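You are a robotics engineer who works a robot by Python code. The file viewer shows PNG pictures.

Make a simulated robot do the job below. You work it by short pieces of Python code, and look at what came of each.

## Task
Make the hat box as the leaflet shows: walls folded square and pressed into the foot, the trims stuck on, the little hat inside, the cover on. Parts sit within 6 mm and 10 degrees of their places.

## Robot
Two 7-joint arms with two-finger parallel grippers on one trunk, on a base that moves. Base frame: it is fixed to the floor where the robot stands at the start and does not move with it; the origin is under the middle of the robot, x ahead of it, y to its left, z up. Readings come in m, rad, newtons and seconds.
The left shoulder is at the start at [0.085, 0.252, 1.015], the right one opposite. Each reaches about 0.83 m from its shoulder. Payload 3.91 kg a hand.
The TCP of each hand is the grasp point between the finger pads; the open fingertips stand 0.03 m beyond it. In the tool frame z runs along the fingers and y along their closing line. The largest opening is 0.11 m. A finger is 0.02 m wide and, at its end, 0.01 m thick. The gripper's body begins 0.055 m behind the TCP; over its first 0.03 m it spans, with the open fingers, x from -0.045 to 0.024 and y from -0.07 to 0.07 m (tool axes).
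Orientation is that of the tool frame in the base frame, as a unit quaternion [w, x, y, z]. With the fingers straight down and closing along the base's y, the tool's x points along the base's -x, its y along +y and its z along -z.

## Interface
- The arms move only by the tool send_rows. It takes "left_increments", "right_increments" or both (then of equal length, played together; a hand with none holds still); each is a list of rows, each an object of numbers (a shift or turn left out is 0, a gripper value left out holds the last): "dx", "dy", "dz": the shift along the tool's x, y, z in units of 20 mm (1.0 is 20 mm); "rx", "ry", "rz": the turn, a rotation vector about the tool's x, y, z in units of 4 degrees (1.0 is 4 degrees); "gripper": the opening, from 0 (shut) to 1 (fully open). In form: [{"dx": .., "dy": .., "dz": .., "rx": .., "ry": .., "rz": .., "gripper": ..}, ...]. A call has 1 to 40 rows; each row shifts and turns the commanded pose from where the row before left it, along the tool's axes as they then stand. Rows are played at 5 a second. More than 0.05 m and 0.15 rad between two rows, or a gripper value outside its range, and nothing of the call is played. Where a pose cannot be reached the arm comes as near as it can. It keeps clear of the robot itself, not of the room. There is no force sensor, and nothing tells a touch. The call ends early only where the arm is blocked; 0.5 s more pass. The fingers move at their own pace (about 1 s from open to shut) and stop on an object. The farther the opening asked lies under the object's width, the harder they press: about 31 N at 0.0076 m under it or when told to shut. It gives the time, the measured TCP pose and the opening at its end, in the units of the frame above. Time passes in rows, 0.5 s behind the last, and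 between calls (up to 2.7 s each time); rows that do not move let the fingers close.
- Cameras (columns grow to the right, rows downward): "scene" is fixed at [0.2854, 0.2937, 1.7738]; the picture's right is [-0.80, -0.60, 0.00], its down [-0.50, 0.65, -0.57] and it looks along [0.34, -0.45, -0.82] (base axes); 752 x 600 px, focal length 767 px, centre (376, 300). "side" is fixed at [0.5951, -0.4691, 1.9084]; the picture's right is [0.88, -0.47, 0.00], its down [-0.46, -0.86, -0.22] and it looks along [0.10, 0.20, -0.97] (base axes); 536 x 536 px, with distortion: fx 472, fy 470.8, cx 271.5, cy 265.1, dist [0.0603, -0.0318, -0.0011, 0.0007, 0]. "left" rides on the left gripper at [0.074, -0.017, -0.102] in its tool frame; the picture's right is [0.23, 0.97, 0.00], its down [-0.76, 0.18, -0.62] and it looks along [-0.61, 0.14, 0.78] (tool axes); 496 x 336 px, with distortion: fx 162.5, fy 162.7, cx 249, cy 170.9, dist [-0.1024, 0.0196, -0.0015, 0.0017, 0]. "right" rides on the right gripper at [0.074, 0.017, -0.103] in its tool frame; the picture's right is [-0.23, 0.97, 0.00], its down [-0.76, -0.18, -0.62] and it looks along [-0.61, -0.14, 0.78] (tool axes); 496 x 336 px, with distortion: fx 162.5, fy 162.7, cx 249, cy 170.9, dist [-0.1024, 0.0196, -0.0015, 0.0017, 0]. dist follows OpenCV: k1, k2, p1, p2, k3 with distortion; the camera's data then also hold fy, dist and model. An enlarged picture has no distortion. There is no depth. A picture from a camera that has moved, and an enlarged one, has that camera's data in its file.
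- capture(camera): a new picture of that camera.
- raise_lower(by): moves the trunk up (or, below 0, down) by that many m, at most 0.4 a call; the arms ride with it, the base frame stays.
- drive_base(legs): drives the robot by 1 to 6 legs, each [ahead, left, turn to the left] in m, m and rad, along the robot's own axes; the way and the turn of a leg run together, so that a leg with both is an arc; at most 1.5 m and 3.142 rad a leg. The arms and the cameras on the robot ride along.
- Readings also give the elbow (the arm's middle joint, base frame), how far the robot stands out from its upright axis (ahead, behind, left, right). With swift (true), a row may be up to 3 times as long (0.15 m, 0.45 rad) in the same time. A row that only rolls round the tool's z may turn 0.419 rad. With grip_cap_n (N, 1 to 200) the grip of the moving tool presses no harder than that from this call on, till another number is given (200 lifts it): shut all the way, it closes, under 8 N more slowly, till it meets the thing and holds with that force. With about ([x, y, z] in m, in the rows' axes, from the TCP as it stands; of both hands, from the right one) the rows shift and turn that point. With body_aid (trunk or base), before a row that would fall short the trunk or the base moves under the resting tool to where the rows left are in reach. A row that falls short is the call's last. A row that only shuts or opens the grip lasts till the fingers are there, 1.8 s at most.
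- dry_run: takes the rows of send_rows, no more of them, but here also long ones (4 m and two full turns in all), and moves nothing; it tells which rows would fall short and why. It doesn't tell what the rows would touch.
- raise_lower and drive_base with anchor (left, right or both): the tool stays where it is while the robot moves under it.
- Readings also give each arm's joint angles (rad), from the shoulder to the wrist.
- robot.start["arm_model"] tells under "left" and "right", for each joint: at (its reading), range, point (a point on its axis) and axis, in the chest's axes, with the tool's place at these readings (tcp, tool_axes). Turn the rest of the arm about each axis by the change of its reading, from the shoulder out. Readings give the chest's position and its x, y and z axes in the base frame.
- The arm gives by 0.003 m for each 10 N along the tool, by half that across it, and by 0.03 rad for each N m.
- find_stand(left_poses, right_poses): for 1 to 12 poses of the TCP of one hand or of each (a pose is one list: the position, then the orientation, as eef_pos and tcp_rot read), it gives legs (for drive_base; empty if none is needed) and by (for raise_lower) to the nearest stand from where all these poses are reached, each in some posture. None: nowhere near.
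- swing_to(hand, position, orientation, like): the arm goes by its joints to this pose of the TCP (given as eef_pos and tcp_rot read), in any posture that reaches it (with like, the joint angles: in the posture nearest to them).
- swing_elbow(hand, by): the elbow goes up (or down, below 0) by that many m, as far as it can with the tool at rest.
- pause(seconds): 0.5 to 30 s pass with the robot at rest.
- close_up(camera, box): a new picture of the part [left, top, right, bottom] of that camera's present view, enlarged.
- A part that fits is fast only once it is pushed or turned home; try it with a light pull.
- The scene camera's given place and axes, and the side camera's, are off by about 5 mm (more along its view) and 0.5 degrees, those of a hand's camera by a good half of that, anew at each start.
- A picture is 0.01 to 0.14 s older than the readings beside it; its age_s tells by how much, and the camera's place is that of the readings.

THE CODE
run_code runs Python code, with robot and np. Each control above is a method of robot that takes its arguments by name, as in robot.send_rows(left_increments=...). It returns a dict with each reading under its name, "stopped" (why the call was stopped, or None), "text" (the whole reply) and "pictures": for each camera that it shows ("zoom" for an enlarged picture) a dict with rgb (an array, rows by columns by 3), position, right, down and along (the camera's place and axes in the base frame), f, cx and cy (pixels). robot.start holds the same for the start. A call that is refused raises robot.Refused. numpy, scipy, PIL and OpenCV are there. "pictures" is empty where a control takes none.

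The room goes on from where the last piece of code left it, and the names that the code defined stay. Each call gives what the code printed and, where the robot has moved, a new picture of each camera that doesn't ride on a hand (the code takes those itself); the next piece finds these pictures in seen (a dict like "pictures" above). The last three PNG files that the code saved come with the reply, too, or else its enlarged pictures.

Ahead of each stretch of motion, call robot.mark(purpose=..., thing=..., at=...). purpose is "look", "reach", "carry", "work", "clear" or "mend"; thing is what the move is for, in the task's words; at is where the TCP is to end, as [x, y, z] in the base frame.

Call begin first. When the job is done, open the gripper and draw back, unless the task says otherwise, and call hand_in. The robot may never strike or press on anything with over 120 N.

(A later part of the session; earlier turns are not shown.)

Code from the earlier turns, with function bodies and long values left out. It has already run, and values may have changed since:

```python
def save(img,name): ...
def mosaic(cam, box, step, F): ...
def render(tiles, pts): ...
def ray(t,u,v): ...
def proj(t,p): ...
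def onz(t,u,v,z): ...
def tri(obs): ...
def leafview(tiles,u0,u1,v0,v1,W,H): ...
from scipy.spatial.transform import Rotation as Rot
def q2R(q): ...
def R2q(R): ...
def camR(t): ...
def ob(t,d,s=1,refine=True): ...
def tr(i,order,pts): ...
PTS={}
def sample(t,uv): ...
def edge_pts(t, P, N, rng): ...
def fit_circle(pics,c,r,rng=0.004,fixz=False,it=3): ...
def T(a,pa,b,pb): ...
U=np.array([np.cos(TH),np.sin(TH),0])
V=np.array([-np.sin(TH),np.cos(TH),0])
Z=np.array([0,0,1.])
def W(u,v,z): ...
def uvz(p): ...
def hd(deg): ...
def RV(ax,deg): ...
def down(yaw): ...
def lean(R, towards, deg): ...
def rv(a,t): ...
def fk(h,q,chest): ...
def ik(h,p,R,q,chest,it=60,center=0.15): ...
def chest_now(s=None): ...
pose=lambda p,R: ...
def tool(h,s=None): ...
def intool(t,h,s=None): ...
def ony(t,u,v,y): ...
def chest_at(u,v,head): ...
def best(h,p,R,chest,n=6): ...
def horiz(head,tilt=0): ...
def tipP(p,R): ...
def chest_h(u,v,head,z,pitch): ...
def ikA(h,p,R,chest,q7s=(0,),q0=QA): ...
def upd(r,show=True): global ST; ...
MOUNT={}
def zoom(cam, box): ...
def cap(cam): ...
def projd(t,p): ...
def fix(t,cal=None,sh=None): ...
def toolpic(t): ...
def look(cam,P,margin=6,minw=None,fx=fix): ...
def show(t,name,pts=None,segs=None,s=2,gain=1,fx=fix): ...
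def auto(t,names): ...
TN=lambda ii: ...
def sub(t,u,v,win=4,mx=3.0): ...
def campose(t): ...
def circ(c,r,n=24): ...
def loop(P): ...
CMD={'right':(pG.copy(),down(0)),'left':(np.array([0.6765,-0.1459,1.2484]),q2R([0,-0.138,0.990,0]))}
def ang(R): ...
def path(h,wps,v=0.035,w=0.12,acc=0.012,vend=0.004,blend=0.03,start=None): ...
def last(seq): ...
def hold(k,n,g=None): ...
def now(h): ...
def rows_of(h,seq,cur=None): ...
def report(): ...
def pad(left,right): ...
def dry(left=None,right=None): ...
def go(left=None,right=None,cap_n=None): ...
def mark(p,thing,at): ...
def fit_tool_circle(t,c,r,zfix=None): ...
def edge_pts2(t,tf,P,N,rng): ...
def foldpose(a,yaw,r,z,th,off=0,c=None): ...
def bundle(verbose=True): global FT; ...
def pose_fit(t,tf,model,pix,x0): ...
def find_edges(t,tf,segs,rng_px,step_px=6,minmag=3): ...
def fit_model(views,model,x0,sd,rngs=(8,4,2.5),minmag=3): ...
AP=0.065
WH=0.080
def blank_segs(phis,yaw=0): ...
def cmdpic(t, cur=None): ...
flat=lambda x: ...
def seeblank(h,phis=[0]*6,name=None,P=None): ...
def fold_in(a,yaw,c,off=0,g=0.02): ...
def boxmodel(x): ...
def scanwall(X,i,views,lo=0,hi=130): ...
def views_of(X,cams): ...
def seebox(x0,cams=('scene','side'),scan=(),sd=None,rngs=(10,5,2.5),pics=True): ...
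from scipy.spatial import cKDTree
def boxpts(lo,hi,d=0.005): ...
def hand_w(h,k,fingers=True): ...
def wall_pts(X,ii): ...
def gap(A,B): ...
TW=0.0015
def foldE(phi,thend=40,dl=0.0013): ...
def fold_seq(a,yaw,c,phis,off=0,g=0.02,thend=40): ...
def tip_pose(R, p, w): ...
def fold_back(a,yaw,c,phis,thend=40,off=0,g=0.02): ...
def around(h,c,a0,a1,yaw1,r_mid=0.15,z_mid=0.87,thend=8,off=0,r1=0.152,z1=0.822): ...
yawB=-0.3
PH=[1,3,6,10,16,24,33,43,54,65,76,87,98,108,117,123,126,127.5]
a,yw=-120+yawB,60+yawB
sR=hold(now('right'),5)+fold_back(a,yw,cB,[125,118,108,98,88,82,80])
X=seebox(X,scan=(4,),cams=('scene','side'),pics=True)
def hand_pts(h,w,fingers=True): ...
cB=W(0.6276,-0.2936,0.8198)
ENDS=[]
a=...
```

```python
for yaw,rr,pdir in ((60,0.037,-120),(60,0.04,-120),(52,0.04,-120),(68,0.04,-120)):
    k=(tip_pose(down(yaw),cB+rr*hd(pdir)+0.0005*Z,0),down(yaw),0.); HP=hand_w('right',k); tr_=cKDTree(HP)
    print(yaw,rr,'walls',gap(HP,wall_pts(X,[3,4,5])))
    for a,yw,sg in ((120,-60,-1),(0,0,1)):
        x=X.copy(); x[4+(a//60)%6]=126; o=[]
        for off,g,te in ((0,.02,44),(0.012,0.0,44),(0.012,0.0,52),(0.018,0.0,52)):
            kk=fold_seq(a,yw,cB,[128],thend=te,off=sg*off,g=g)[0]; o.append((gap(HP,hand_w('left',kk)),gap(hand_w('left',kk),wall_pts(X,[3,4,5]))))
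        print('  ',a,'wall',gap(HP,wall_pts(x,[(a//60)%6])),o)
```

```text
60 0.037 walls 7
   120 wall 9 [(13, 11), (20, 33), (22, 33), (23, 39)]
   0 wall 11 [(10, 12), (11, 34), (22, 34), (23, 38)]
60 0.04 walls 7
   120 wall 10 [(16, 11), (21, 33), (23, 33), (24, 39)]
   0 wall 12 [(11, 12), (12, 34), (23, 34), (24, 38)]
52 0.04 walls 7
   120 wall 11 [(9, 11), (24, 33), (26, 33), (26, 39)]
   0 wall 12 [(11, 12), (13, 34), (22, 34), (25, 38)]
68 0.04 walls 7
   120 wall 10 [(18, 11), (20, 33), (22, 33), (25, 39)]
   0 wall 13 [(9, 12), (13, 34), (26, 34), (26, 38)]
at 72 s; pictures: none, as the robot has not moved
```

```python
R2=down(55); H2=(tip_pose(R2,cB+0.04*hd(-120)+(0.0009-0.003)*Z,0),R2,0.)
a,yw,off=120+yawB,-60+yawB,-0.010
k0=fold_seq(a,yw,cB,[61],thend=50,off=off,g=0)[0]
pl=CMD['left'][0]
sL=path('left',[(pl+0.095*Z+0.02*hd(70),),(k0[0]+0.038*Z+0.004*hd(120),k0[1]),(k0[0]+0.002*hd(120),k0[1])],v=0.028,vend=0.002,blend=0.02)
pr=CMD['right'][0]
sR=path('right',[(pr+0.032*Z,lean(down(58),-120,12),0.01),(H2[0]+0.098*Z,R2,0.0),(H2[0]+0.012*Z,),(H2[0],)],v=0.022,vend=0.0015,blend=0.012)
sR=hold(now('right'),3)+sR
S,n=pad(sL,sR)
WP=wall_pts(X,range(2,6))
print([gap(hand_w('left',k),WP) for k in S['left']]); print([gap(hand_w('right',k),WP) for k in S['right']]); print([gap(hand_w('right',k),hand_w('left',k2)) for k,k2 in zip(S['right'],S['left'])])
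dry(left=sL,right=sR)
```

```text
[38, 42, 48, 55, 57, 42, 27, 19, 24, 25, 13, 11, 12, 12]
[12, 12, 12, 13, 17, 19, 16, 20, 17, 15, 15, 11, 8, 4]
[93, 90, 89, 93, 93, 74, 57, 43, 59, 68, 69, 69, 69, 69]
every row is in reach
at 72 s; pictures: scene, side
```

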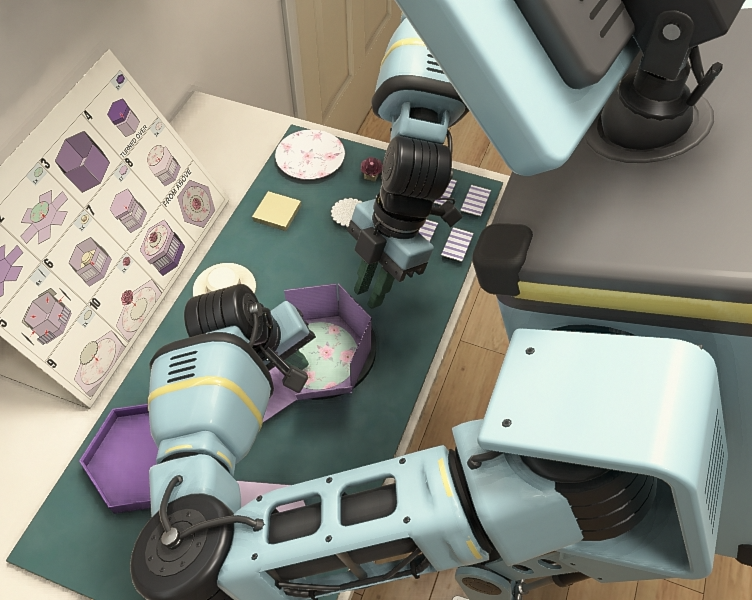

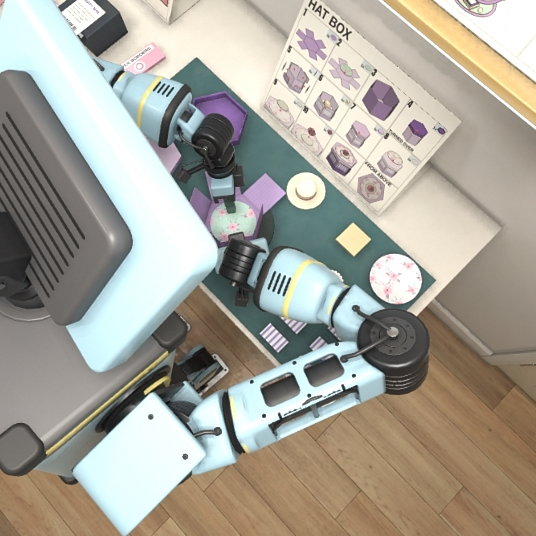

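```python
mark('reach','floor of the blank, to hold it down',H2[0])
go(left=sL,right=sR)
X=seebox(X,cams=('scene','side'),pics=True)
xl=seebox(X,cams=('left',),pics=False)
```

```text
["left joints allow a turn about the tool's z of: [0.349, -6.283]", "right joints allow a turn about the tool's z of: [5.934, -0.524]"]
t 75.1 rows 14 chest z 1.215
left uvz [ 0.5737 -0.179   0.9063] err mm [-0.7 -0.8  0.3] fk [-0.5  0.5  0.6] rot [ 0.1  0.1 -0.2] grip 0.0 q [ 1.48  1.02 -1.64  2.42 -2.22  1.06 -2.7 ]
right uvz [ 0.6076 -0.3282  0.8477] err mm [-0.6 -0.9  3.3] fk [-1.1 -1.   3.8] rot [0.2 0.1 0.1] grip 0.0 q [ 1.92  0.1  -2.13  1.81 -1.68  1.03 -2.38]
('scene', 'side') box [ 0.6276 -0.294   0.819 ] yaw -0.1 walls [ 1.   1.1 67.3 88.8 87.4 89.7] n=499 inl=0.80 med=0.23
('left',) box [ 0.6274 -0.2918  0.8195] yaw -0.0 walls [  1.1   1.5  66.5  89.   88.2 104.8] n=240 inl=0.80 med=0.25
at 75 s; pictures: scene, side, a1.png, a2.png
```

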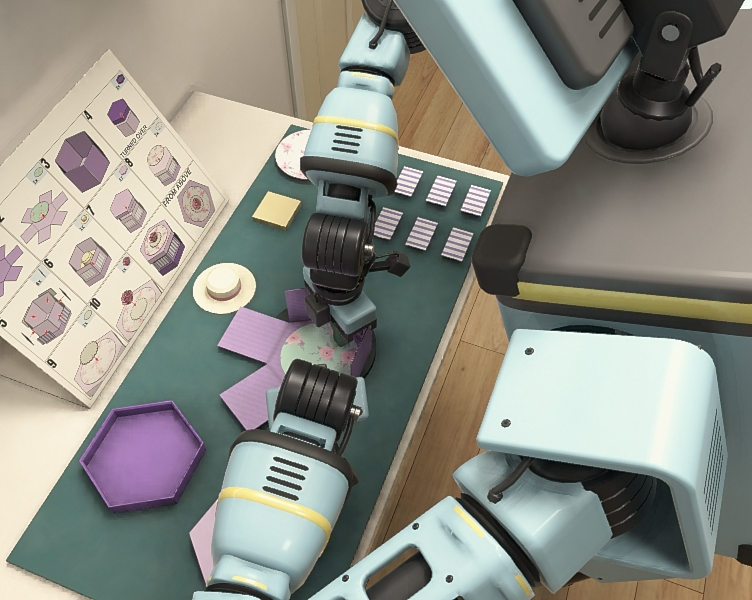

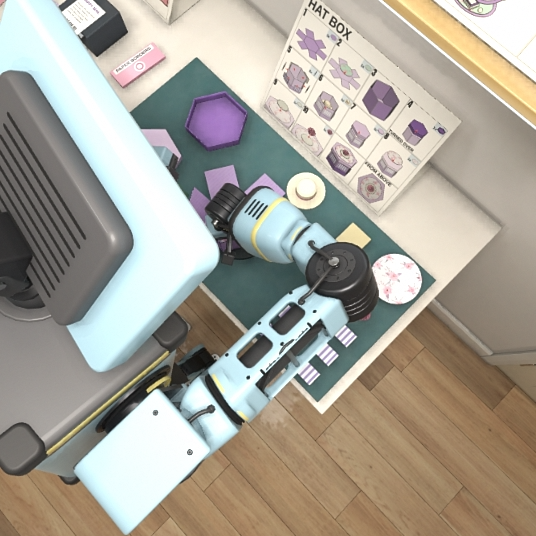

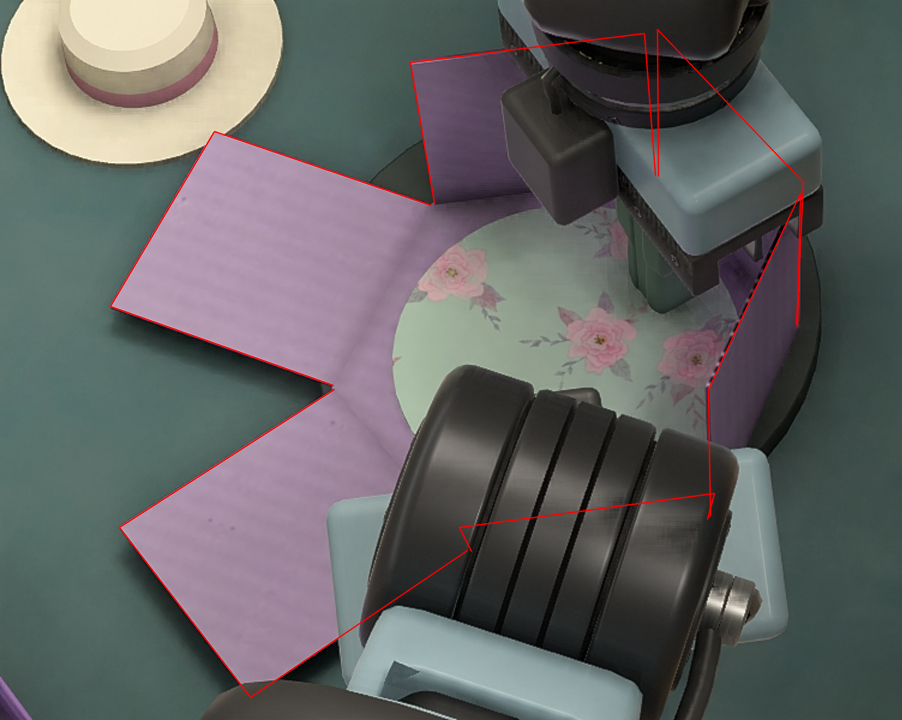

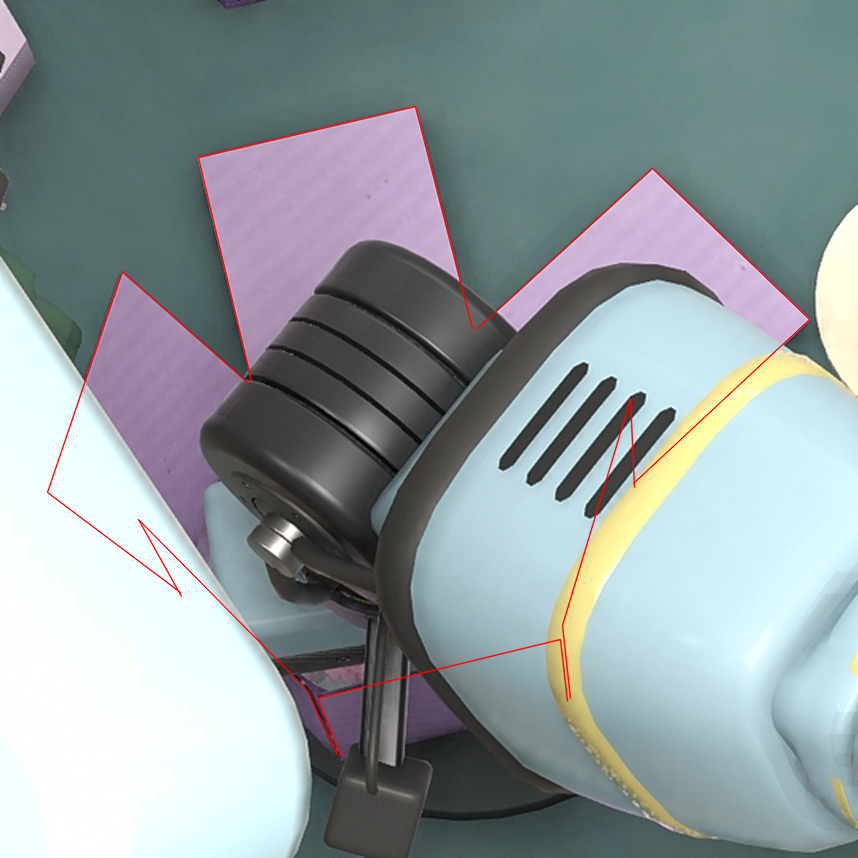

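```python
cB=W(0.6271,-0.2925,0.8197); yawB=-0.1
a,yw,off=120+yawB,-60+yawB,-0.010
up=fold_seq(a,yw,cB,[66,72,80,89,99,109,117,123,126.5,128.5],thend=50,off=off,g=0)
bk=fold_back(a,yw,cB,[125,118,108,98,88,82,79],thend=50,off=off,g=0)
dry(left=up+bk)
mark('work','walls, folded up',up[-1][0])
go(left=up+hold(up[-1],4))
X[6]=125
X=seebox(X,scan=(2,),cams=('scene','side'),pics=True)
xl=seebox(X,cams=('left',),pics=False)
```

```text
every row is in reach
["left joints allow a turn about the tool's z of: [0.698, -5.934]"]
t 78.0 rows 14 chest z 1.2149
left uvz [ 0.6098 -0.2424  0.887 ] err mm [-0.2  1.6  1.3] fk [-0.5  1.6  2.7] rot [ 0.1 -0.2  0.1] grip 0.0 q [ 1.23  0.96 -1.58  2.28 -2.67  0.62 -2.55]
right uvz [ 0.6076 -0.3282  0.8477] err mm [ 0.1 -1.8  2.9] fk [-0.3 -1.1  3.5] rot [ 0.1 -0.1 -0.1] grip 0.0 q [ 1.92  0.1  -2.13  1.81 -1.68  1.03 -2.38]
('scene', 'side') box [ 0.6286 -0.2942  0.819 ] yaw -0.6 walls [  1.    1.1 125.5  88.8  87.5  89.7] n=568 inl=0.79 med=0.25
('left',) box [ 0.6277 -0.2943  0.8179] yaw -0.7 walls [  0.7   1.1 125.2  89.   88.1  99.9] n=256 inl=0.87 med=0.17
at 78 s; pictures: scene, side, a1.png, a2.png
```

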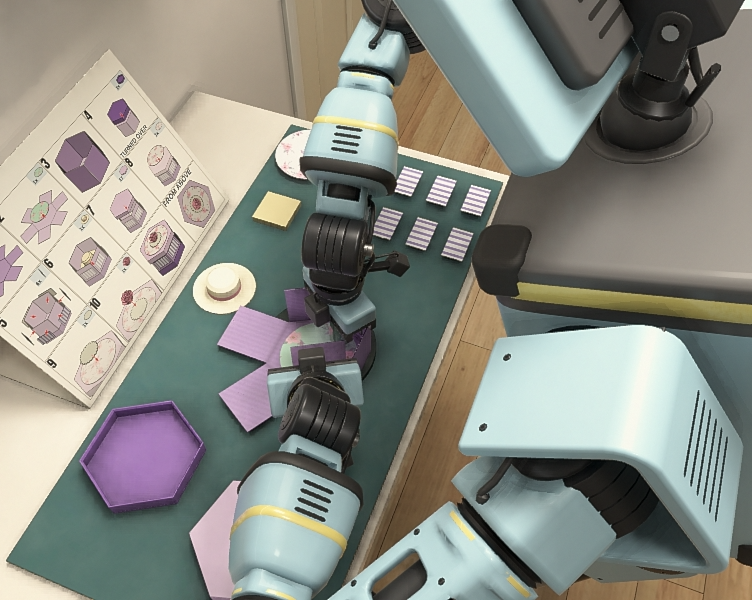

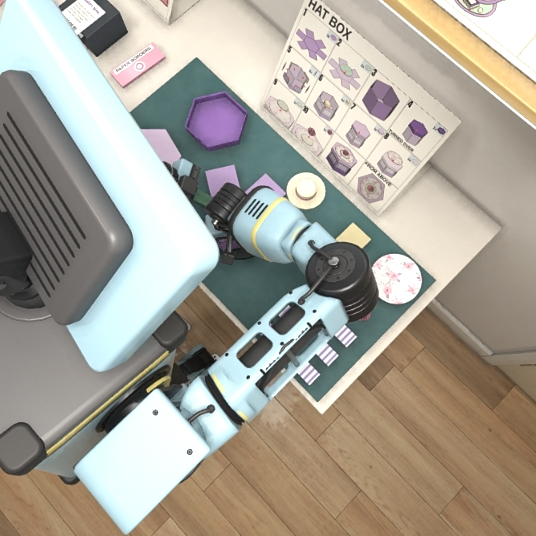

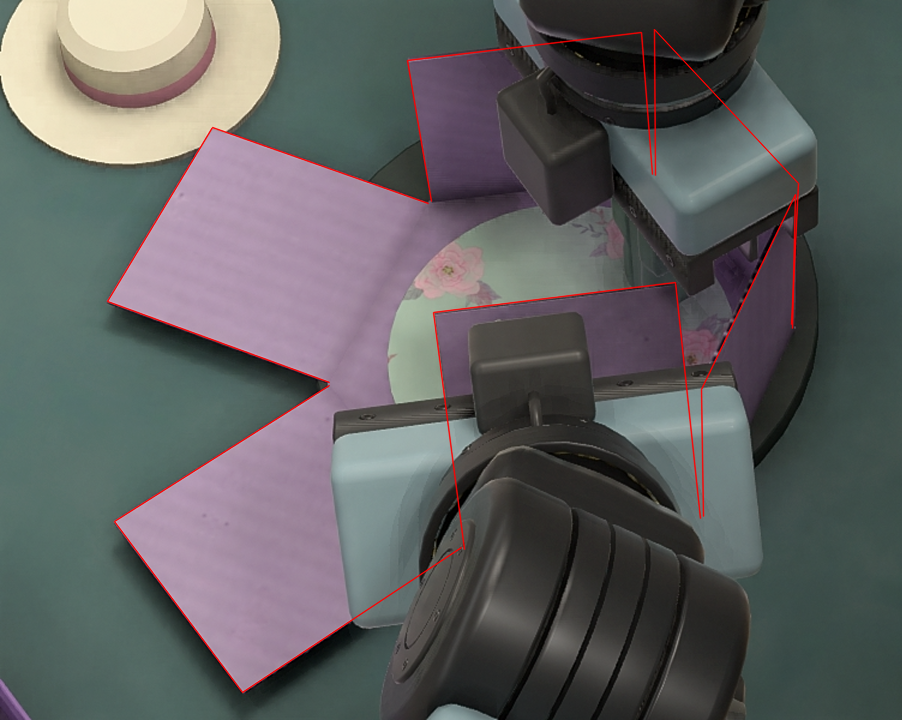

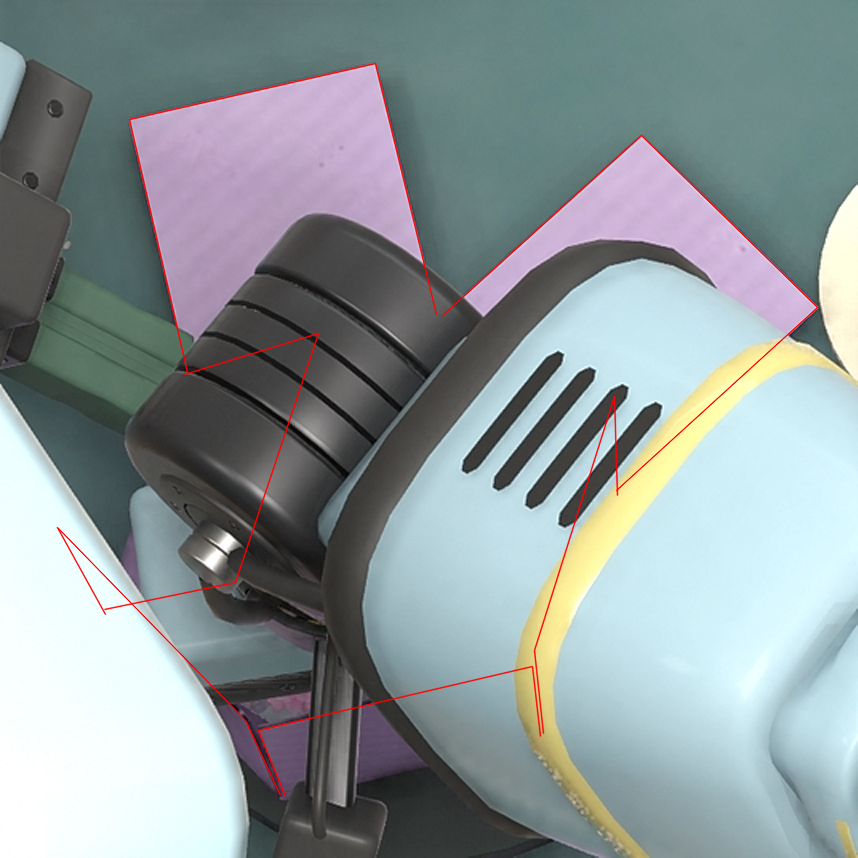

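```python
go(left=hold(now('left'),8)+bk)
X[6]=89
X=seebox(X,scan=(2,),cams=('scene','side'),pics=False)
assert X[6]>86.5
cB=W(0.6277,-0.2928,0.8197); yawB=-0.5
p1,R1=foldpose(yawB,yawB,0.152,0.822,8,0.010,cB)
sL=path('left',[(cB*[1,1,0]+0.145*hd(95)+0.912*Z,lean(down(-45),90,18)),(cB*[1,1,0]+0.16*hd(50)+0.90*Z,lean(down(-20),45,11)),(p1+0.024*Z+0.003*U+0.006*V,R1),(p1,R1)],v=0.035,vend=0.002,blend=0.02)
WP=wall_pts(X,range(6)); print([gap(hand_w('left',k),WP) for k in sL],[gap(hand_w('left',k),hand_w('right',H2)) for k in sL])
PH=[1,3,6,10,16,24,33,43,54,65,76,87,98,108,117,123,126.5,128.5]
dry(left=sL+fold_in(0,0,cB,0.01,0)+fold_seq(0,0,cB,PH,thend=50,off=0.01,g=0))
```

```text
["left joints allow a turn about the tool's z of: [0.873, -6.283]"]
t 81.4 rows 15 chest z 1.2149
left uvz [ 0.586  -0.201   0.9127] err mm [ 0.2  0.2 -0.6] fk [-0.4  1.4  0.7] rot [ 0.  -0.2 -0.1] grip 0.0 q [ 1.55  0.89 -1.65  2.37 -2.14  1.17 -2.65]
right uvz [ 0.6076 -0.3282  0.8477] err mm [ 0.2 -1.9  2.9] fk [-0.1 -0.6  4.1] rot [ 0.2  0.1 -0.1] grip 0.0 q [ 1.92  0.1  -2.12  1.81 -1.68  1.03 -2.38]
('scene', 'side') box [ 0.6287 -0.2942  0.8191] yaw -0.6 walls [ 0.9  1.1 91.  88.7 87.4 89.7] n=501 inl=0.76 med=0.22
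[21, 25, 33, 44, 48, 48, 53, 51, 48, 42, 37, 30, 23, 12, 6] [50, 56, 62, 77, 83, 78, 83, 89, 92, 79, 55, 46, 50, 47, 45]
every row is in reach
at 81 s; pictures: scene, side, 308_zoom.png, 311_zoom.png
```

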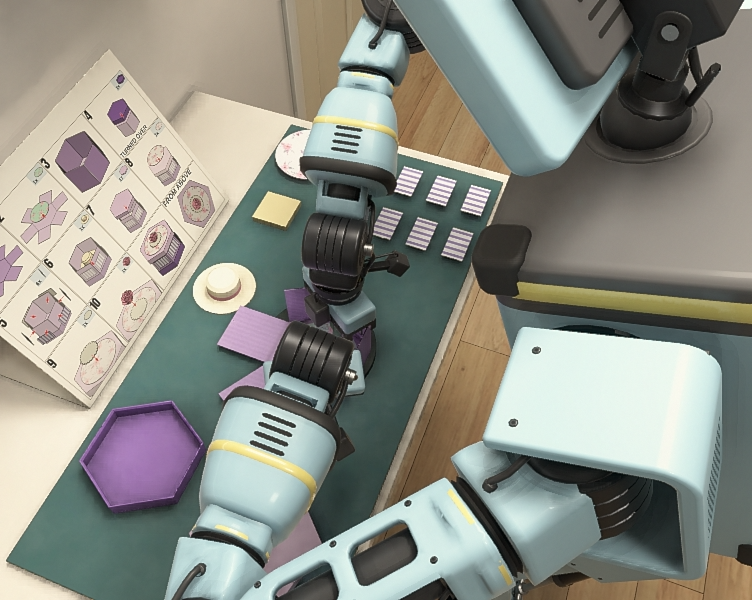

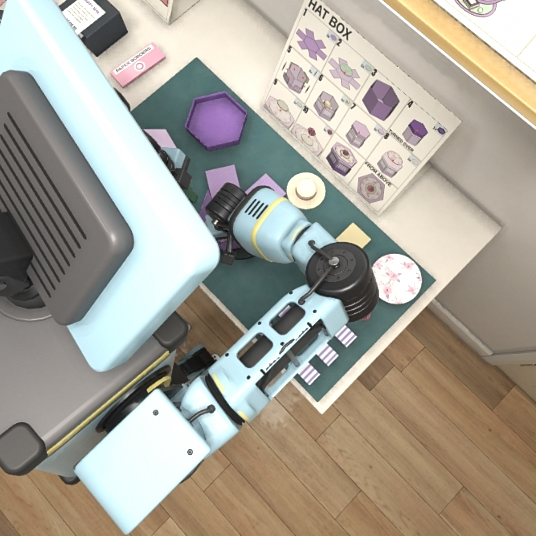

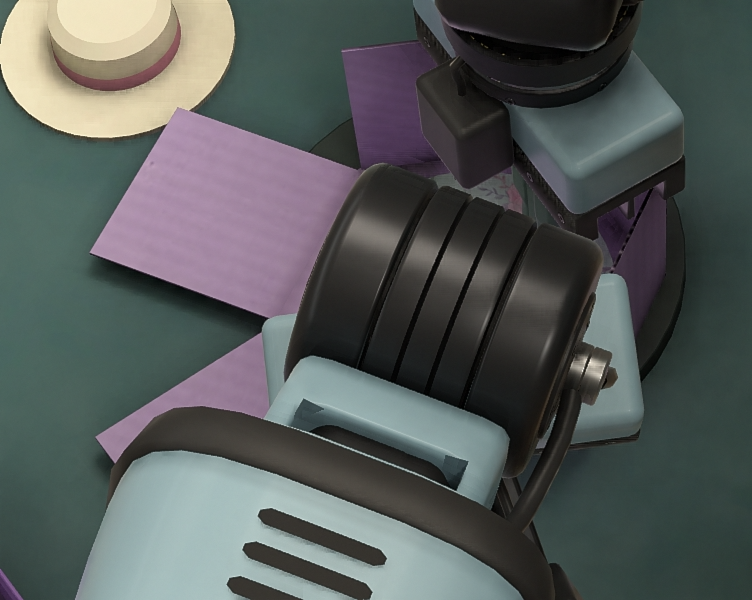

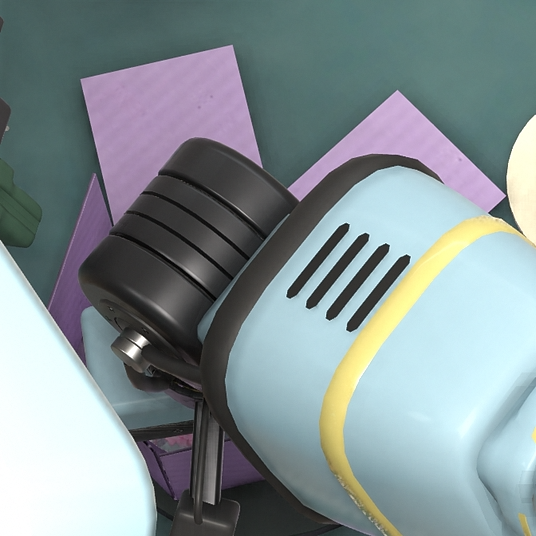

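```python
mark('reach','walls',p1)
go(left=sL)
X=seebox(X,cams=('scene','side'),pics=False)
xl=seebox(X,cams=('left',),sd=[.003,.003,.003,1]+[.5]*6)
```

```text
["left joints allow a turn about the tool's z of: [0.698, -5.236]"]
t 84.6 rows 15 chest z 1.215
left uvz [ 0.7939 -0.2842  0.8503] err mm [-0.3 -0.2 -0.1] fk [-1.6  0.5  0.5] rot [-0.1 -0.  -0.3] grip 0.0 q [ 1.61  0.11 -1.64  0.95 -1.64  1.43 -2.3 ]
right uvz [ 0.6076 -0.3282  0.8477] err mm [ 0.3 -1.7  2.9] fk [-0.1 -0.2  4.3] rot [ 0.2  0.1 -0.1] grip 0.0 q [ 1.92  0.1  -2.12  1.81 -1.68  1.03 -2.38]
('scene', 'side') box [ 0.6287 -0.2942  0.8191] yaw -0.6 walls [ 0.9  1.2 90.7 88.7 87.5 89.7] n=427 inl=0.70 med=0.20
('left',) box [ 0.6288 -0.2937  0.819 ] yaw -0.3 walls [ 0.8  1.4 90.7 88.7 87.5 89.7] n=166 inl=1.00 med=0.11
at 85 s; pictures: scene, side, a1.png
```

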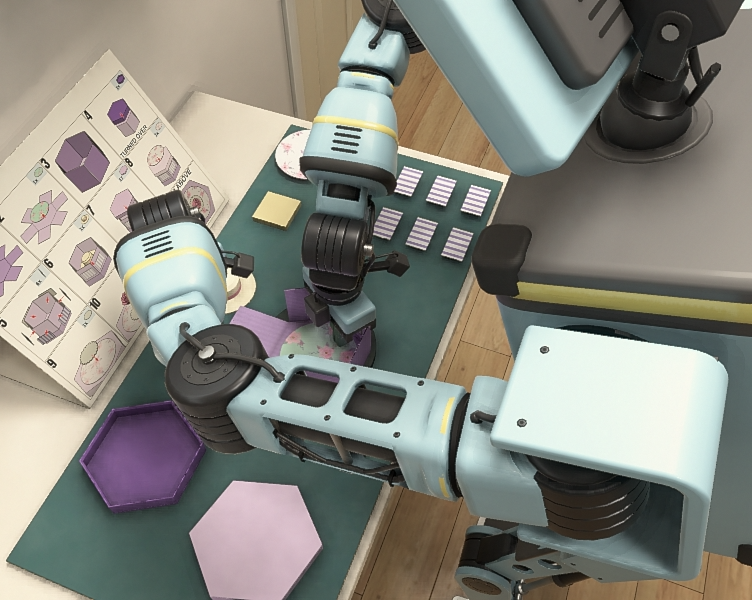

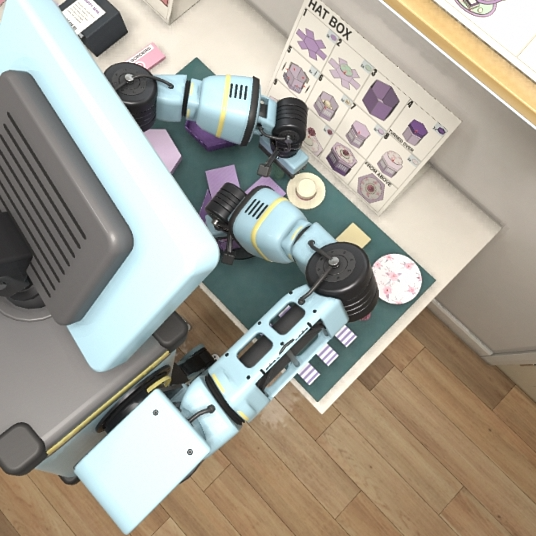

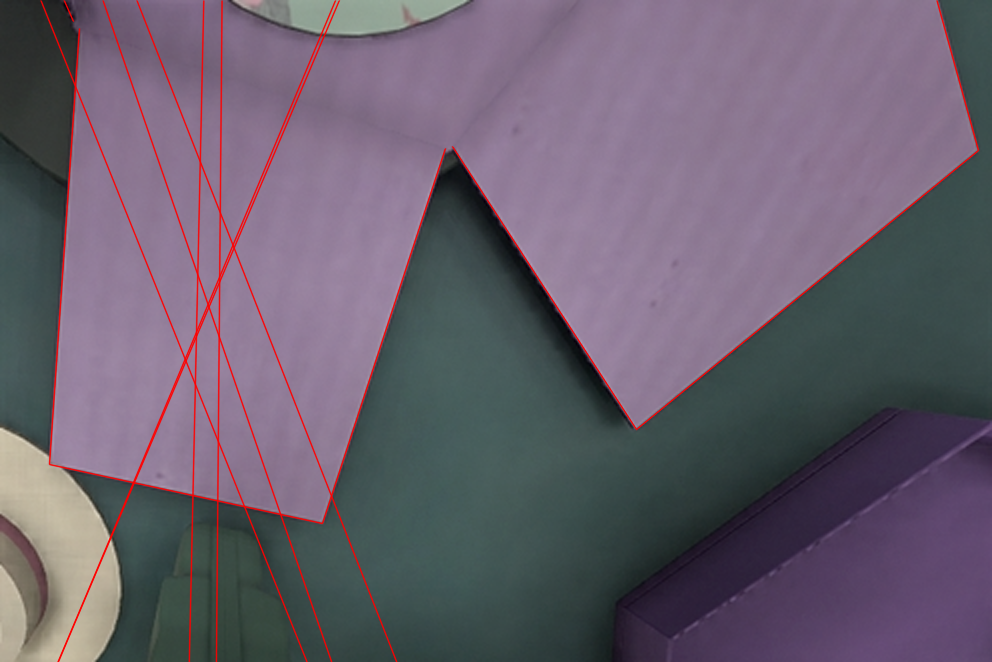

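```python
cB=W(0.6285,-0.2935,0.8196); yawB=-0.4
a,yw,off=yawB,yawB,0.010
up=fold_in(a,yw,cB,off,0)+fold_seq(a,yw,cB,PH,thend=50,off=off,g=0)
bk=fold_back(a,yw,cB,[125,118,108,98,88,82,79],thend=50,off=off,g=0)
mark('work','walls, folded up',up[-1][0])
go(left=up+hold(up[-1],4))
X[4]=125
X=seebox(X,scan=(0,),cams=('scene','side'),pics=False)
xl=seebox(X,cams=('left',),pics=True)
```

```text
["left joints allow a turn about the tool's z of: [0.698, -5.585]"]
t 90.1 rows 27 chest z 1.2152
left uvz [ 0.6806 -0.2839  0.8869] err mm [ 1.6 -1.1  1.9] fk [1.5 0.4 2.6] rot [-0.2  0.2  0.1] grip 0.0 q [ 1.56  0.04 -1.61  0.8  -1.16  1.93 -2.33]
right uvz [ 0.6076 -0.3282  0.8477] err mm [ 0.1 -1.6  2.9] fk [-0.5 -0.8  3.4] rot [0.2 0.1 0.1] grip 0.0 q [ 1.92  0.1  -2.13  1.81 -1.68  1.03 -2.38]
('scene', 'side') box [ 0.6283 -0.2933  0.8204] yaw -0.8 walls [125.   -0.9  91.5  88.7  86.7  90. ] n=384 inl=0.63 med=0.39
('left',) box [ 0.6266 -0.293   0.8185] yaw -0.1 walls [125.3   0.1  91.1  90.7  86.6  90. ] n=226 inl=0.66 med=0.31
at 90 s; pictures: scene, side, a1.png
```

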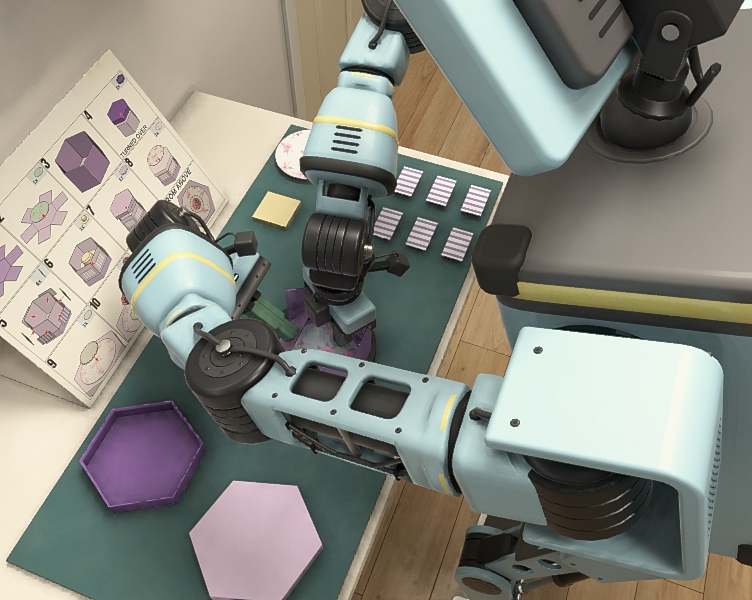

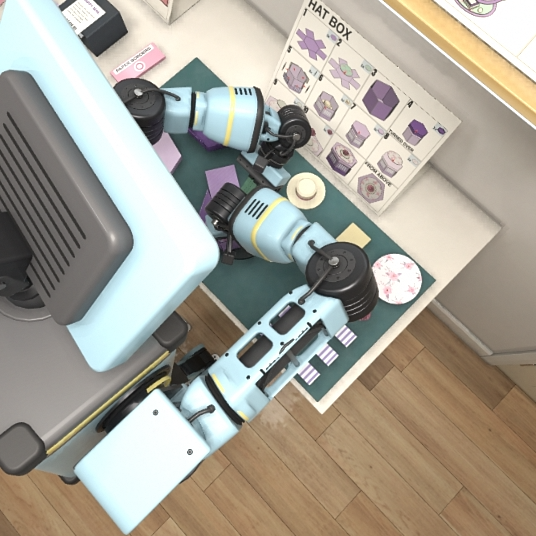

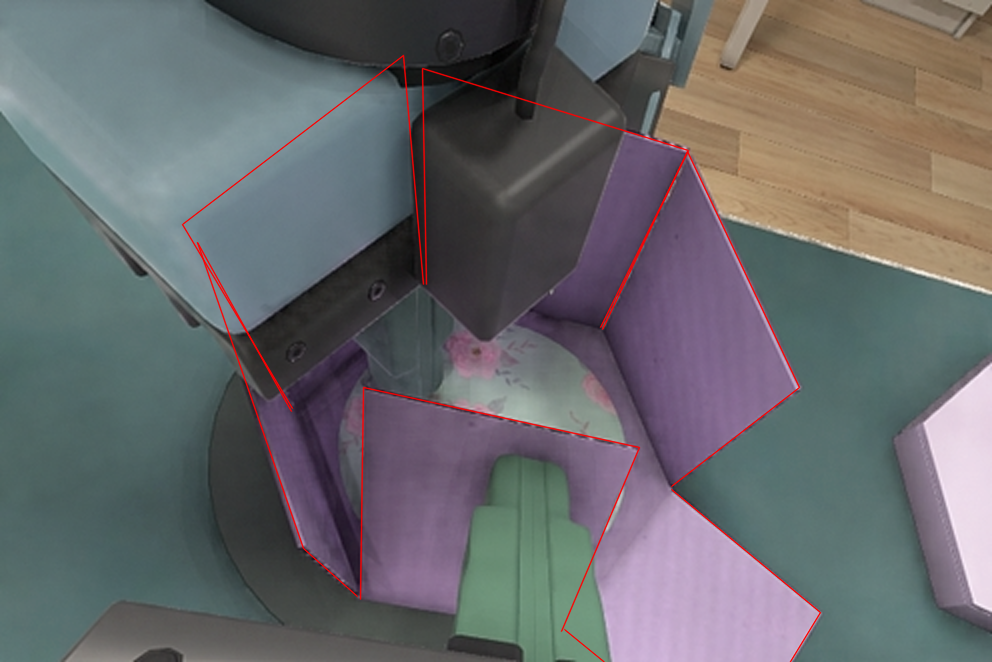

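```python
go(left=hold(now('left'),7)+bk)
X=np.r_[W(0.6287,-0.2942,0.8191),-0.6,90,1,90.7,89,88,89.7]
xl=seebox(X,cams=('left',),pics=True)
assert xl[4]>87
p1,R1=foldpose(60+yawB,60+yawB,0.152,0.822,8,0,cB)
sL=path('left',[(cB*[1,1,0]+0.14*hd(22)+0.905*Z,lean(down(25),25,16)),(p1+0.024*Z+0.002*hd(60),R1),(p1,R1)],v=0.035,vend=0.002,blend=0.02)
WP=wall_pts(X,range(6)); print([gap(hand_w('left',k),WP) for k in sL],[gap(hand_w('left',k),hand_w('right',H2)) for k in sL])
FP=np.array([PTS[f'f{i}'] for i in range(6)]); FC=FP.mean(0); print(uvz(FC),[gap(hand_w('left',k),np.vstack([np.linspace(FP[i],FP[i-1],15) for i in range(6)])) for k in sL+fold_in(60,60,cB,0,0)])
```

```text
["left joints allow a turn about the tool's z of: [0.873, -5.236]"]
t 93.3 rows 14 chest z 1.2153
left uvz [ 0.7283 -0.2842  0.9126] err mm [-0.1 -0.6 -0.6] fk [-0.3  0.4  0.8] rot [-0.2  0.  -0.1] grip 0.0 q [ 1.71  0.2  -1.65  1.2  -1.39  1.59 -2.15]
right uvz [ 0.6076 -0.3282  0.8477] err mm [ 0.  -1.6  2.9] fk [-0.6 -0.8  3.6] rot [ 0.3 -0.  -0.1] grip 0.0 q [ 1.92  0.1  -2.13  1.81 -1.68  1.03 -2.38]
('left',) box [ 0.6283 -0.2929  0.8206] yaw -0.4 walls [89.9  0.8 91.8 94.1 87.6 90.1] n=137 inl=0.93 med=0.16
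[16, 19, 24, 32, 42, 48, 47, 38, 33, 30, 25, 14, 8] [6, 10, 17, 28, 40, 45, 46, 50, 57, 63, 68, 70, 72]
[ 0.7838 -0.0718  0.8304] [140, 135, 126, 114, 101, 88, 75, 63, 50, 39, 30, 27, 26, 27, 28, 29, 31, 33]
at 93 s; pictures: scene, side, a1.png
```

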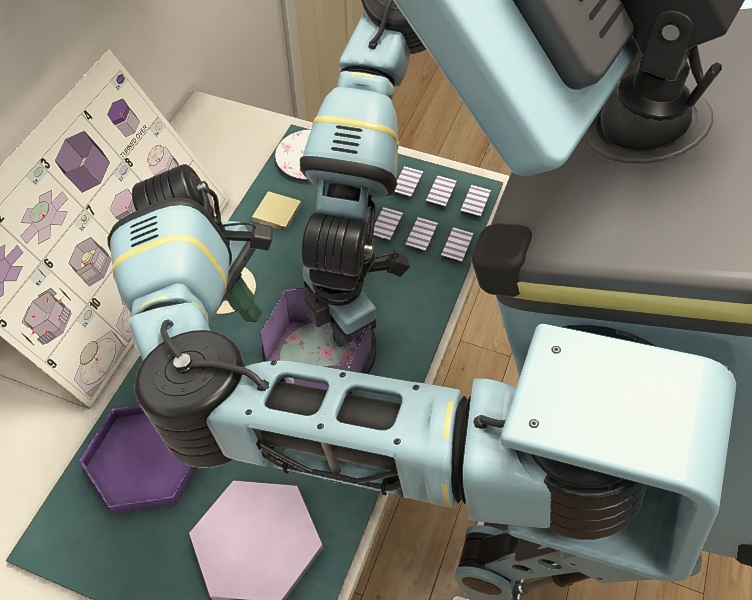

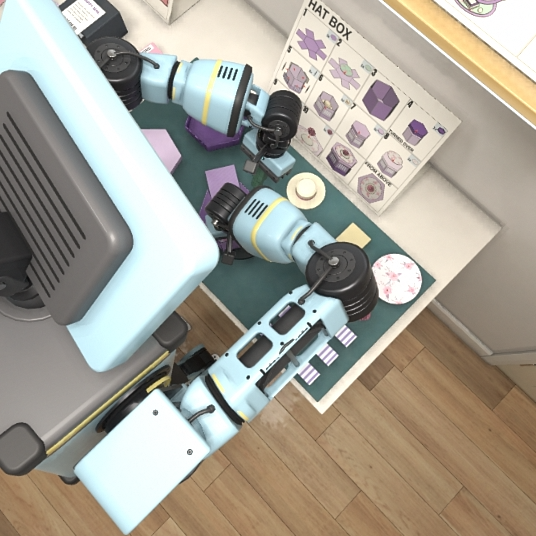

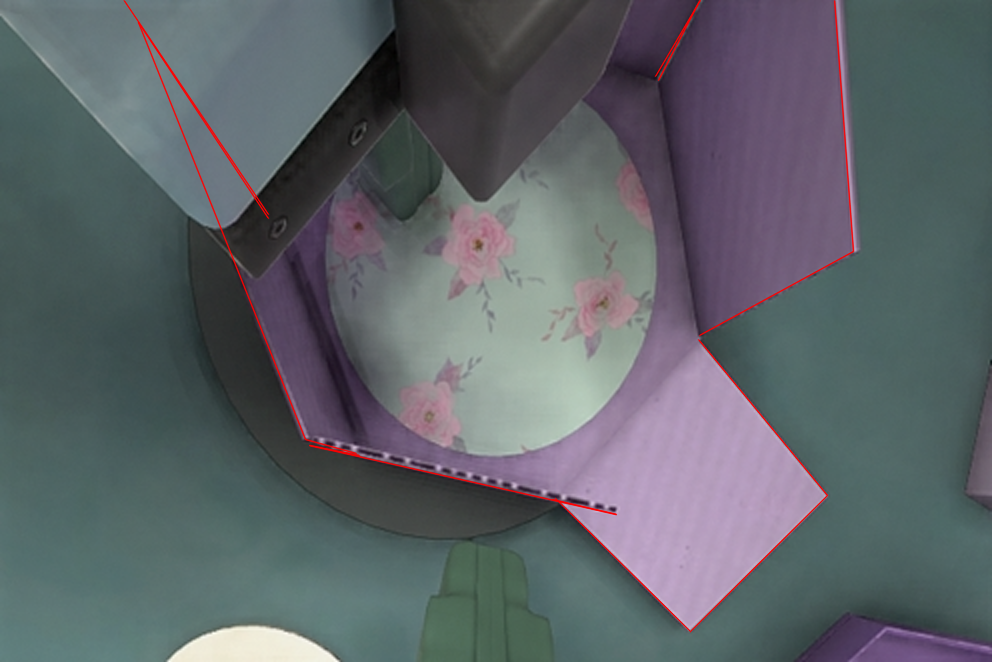

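```python
mark('reach','walls',p1)
go(left=sL)
X=seebox(X,cams=('scene','side'),pics=False)
xl=seebox(X,cams=('left',),sd=[.003,.003,.003,1]+[.5]*6)
def fold_back(a,yaw,c,phis,thend=40,off=0,g=0.02,th0=20):
    out=[]
    for ph in phis:
        th=np.interp(ph,[78,128],[th0,thend]); f=np.radians(ph); d=np.array([np.cos(f),np.sin(f)]); n=np.array([np.sin(f),-np.cos(f)])
        r,z=np.array([AP,0])+(WH-0.010)*d+TW*n
        out.append((*foldpose(a,yaw,r,c[2]+z,th,off,c),g))
    return out
HP=hand_w('right',H2)
print([gap(HP,hand_w('left',k)) for k in fold_seq(60,60,cB,PH,thend=48,g=0)+fold_back(60,60,cB,[125,118,108,98,88,82,79],thend=48,g=0,th0=28)])
```

```text
["left joints allow a turn about the tool's z of: [1.745, -4.189]"]
t 96.3 rows 13 chest z 1.2136
left uvz [ 0.7125 -0.1503  0.8503] err mm [-2.4  0.3 -1.1] fk [-1.1  1.6 -2.4] rot [-0.3  0.1 -0.1] grip 0.0 q [ 1.64  0.69 -1.74  1.67 -1.67  1.2  -1.11]
right uvz [ 0.6076 -0.3282  0.8477] err mm [ 0.1 -1.6  2.9] fk [-0.5 -1.1  1.8] rot [ 0.3 -0.  -0.1] grip 0.0 q [ 1.92  0.1  -2.13  1.8  -1.68  1.02 -2.38]
('scene', 'side') box [ 0.6281 -0.2941  0.8191] yaw -0.7 walls [90.6  1.1 90.9 89.  87.5 90.2] n=540 inl=0.68 med=0.33
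('left',) box [ 0.6293 -0.2937  0.8198] yaw -0.4 walls [90.6  1.5 91.6 89.  87.5 90.2] n=122 inl=0.99 med=0.05
[66, 66, 64, 61, 58, 61, 60, 58, 55, 52, 49, 46, 42, 40, 35, 33, 32, 32, 32, 35, 37, 39, 40, 41, 41]
at 96 s; pictures: scene, side, a1.png
```

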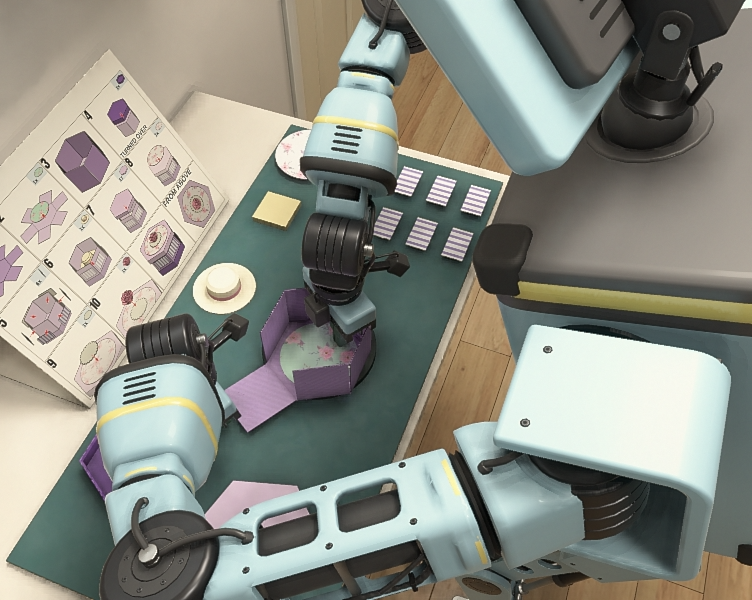

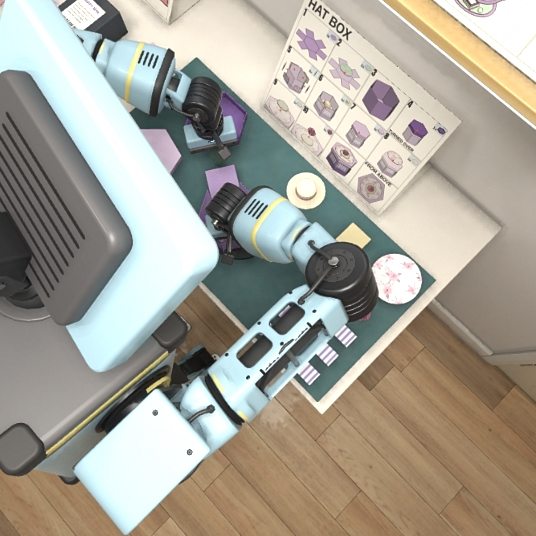

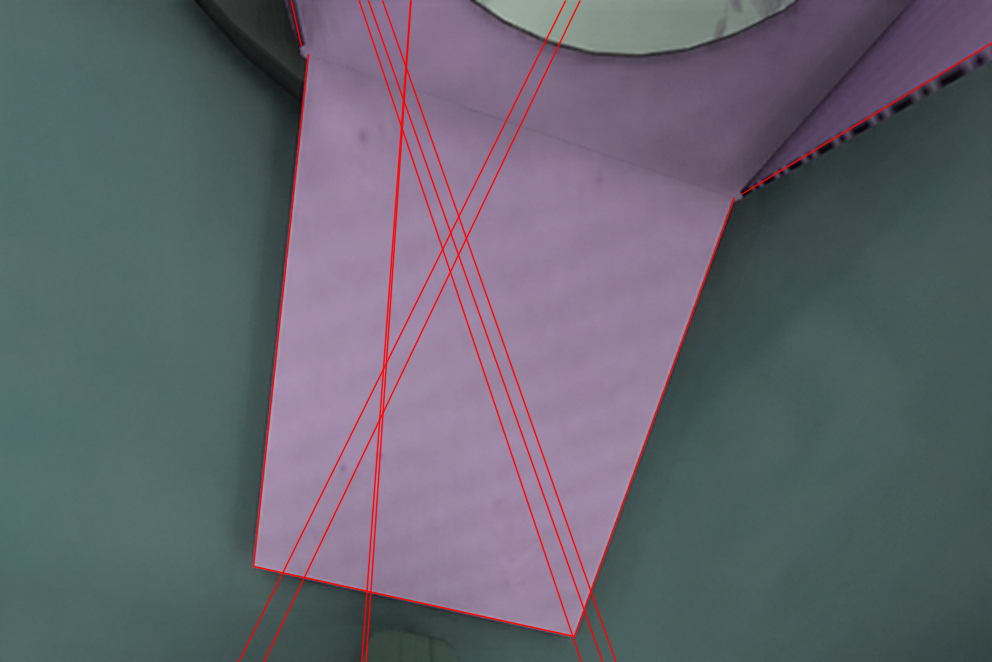

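```python
cB=W(0.6291,-0.2937,0.8206); yawB=-0.5
a,yw,off=60+yawB,60+yawB,0
up=fold_in(a,yw,cB,off,0)+fold_seq(a,yw,cB,[1,3,6,10,16,24,33,43,54,65,76,85,92,97],thend=48,off=off,g=0)
mark('work','walls, folded up',fold_seq(a,yw,cB,[128],thend=48,g=0)[0][0])
go(left=up)
X[5]=97
xl=seebox(X,cams=('left',),pics=True)
```

```text
["left joints allow a turn about the tool's z of: [1.745, -4.887]"]
t 100.6 rows 19 chest z 1.2137
left uvz [ 0.6717 -0.2215  0.9095] err mm [ 1.3  2.2 -0.9] fk [ 2.   2.6 -1.8] rot [-0.1 -0.2  0.2] grip 0.0 q [ 1.53  0.72 -1.52  1.68 -1.24  1.18 -1.29]
right uvz [ 0.6076 -0.3282  0.8477] err mm [-0.7 -2.9  3.2] fk [-0.6 -0.9  3.2] rot [ 0.3 -0.  -0.1] grip 0.0 q [ 1.92  0.1  -2.12  1.81 -1.68  1.03 -2.38]
('left',) box [ 0.626  -0.2951  0.8287] yaw -0.7 walls [91.4 94.1 93.6 95.2 82.6 94.7] n=204 inl=0.63 med=0.46
at 101 s; pictures: scene, side, a1.png
```

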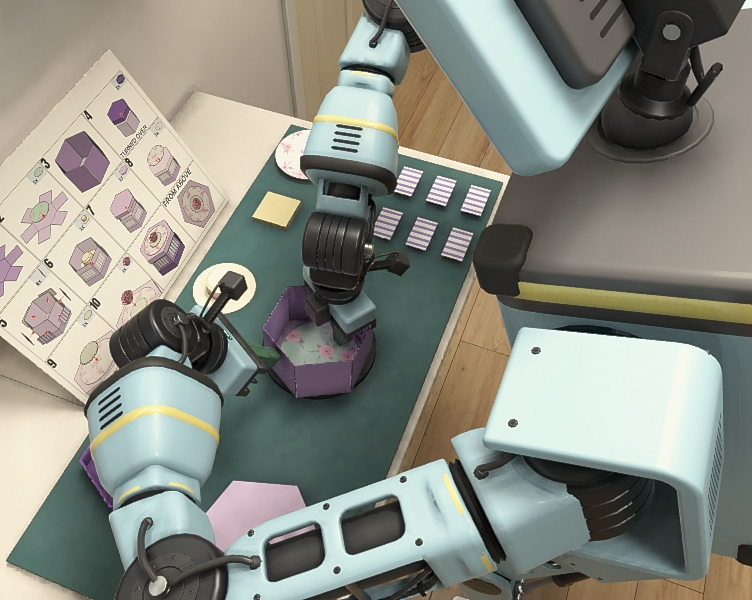

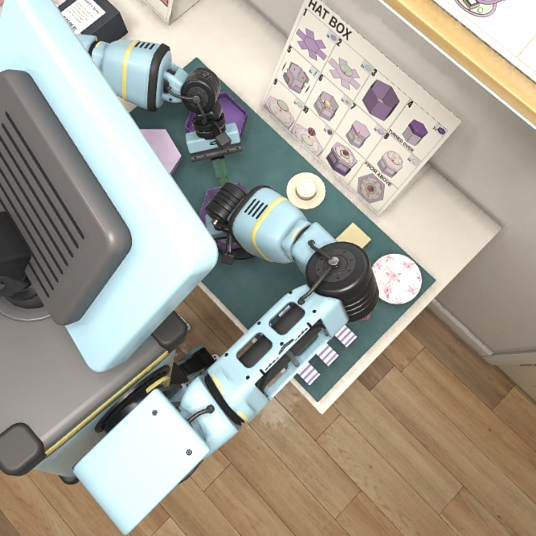

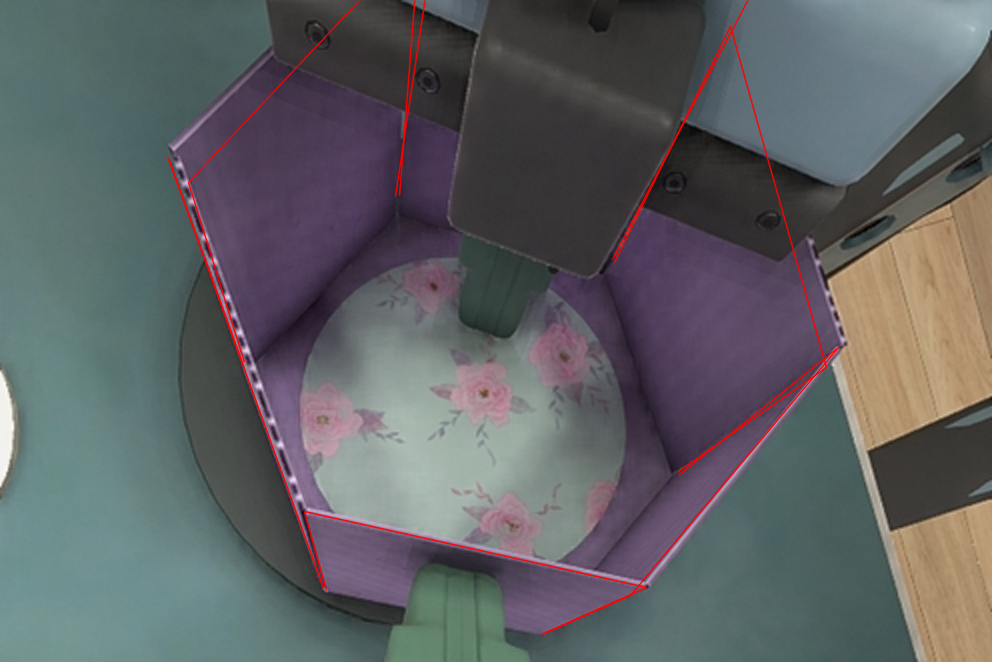

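```python
def boxmodel2(x): return x[:3]+blank_segs(x[4:10],x[3])@Rot.from_rotvec(x[10]*U+x[11]*V).as_matrix().T
ts=look('scene',boxmodel(np.r_[X[:4],[90]*6]).reshape(-1,3))
x2,q=fit_model([(ts,fix(ts))],boxmodel2,np.r_[W(0.628,-0.2945,0.820),-0.6,91,93,91,89,88,90,0,0],[.003,.003,.002,2]+[3]*6+[.03,.03],rngs=(14,7,3)); print(uvz(x2[:3]),x2[3:10],np.degrees(x2[10:]),q)
show(ts,'a1.png',s=1.5)
t=look('left',[cB+.075*hd(30)+.08*Z],minw=60,fx=cmdpic); show(t,'a2.png',gain=1.3)
t=look('left',[cB+.075*hd(90)+.08*Z],minw=60,fx=cmdpic); show(t,'a3.png',gain=1.3)
```

```text
[ 0.6233 -0.2852  0.8401] [-0.9922 91.2149 92.0759 92.9913 90.5218 90.5569 91.3331] [ 1.963  -2.7796] n=365 inl=0.61 med=0.52
at 101 s; pictures: a1.png, a2.png, a3.png
```

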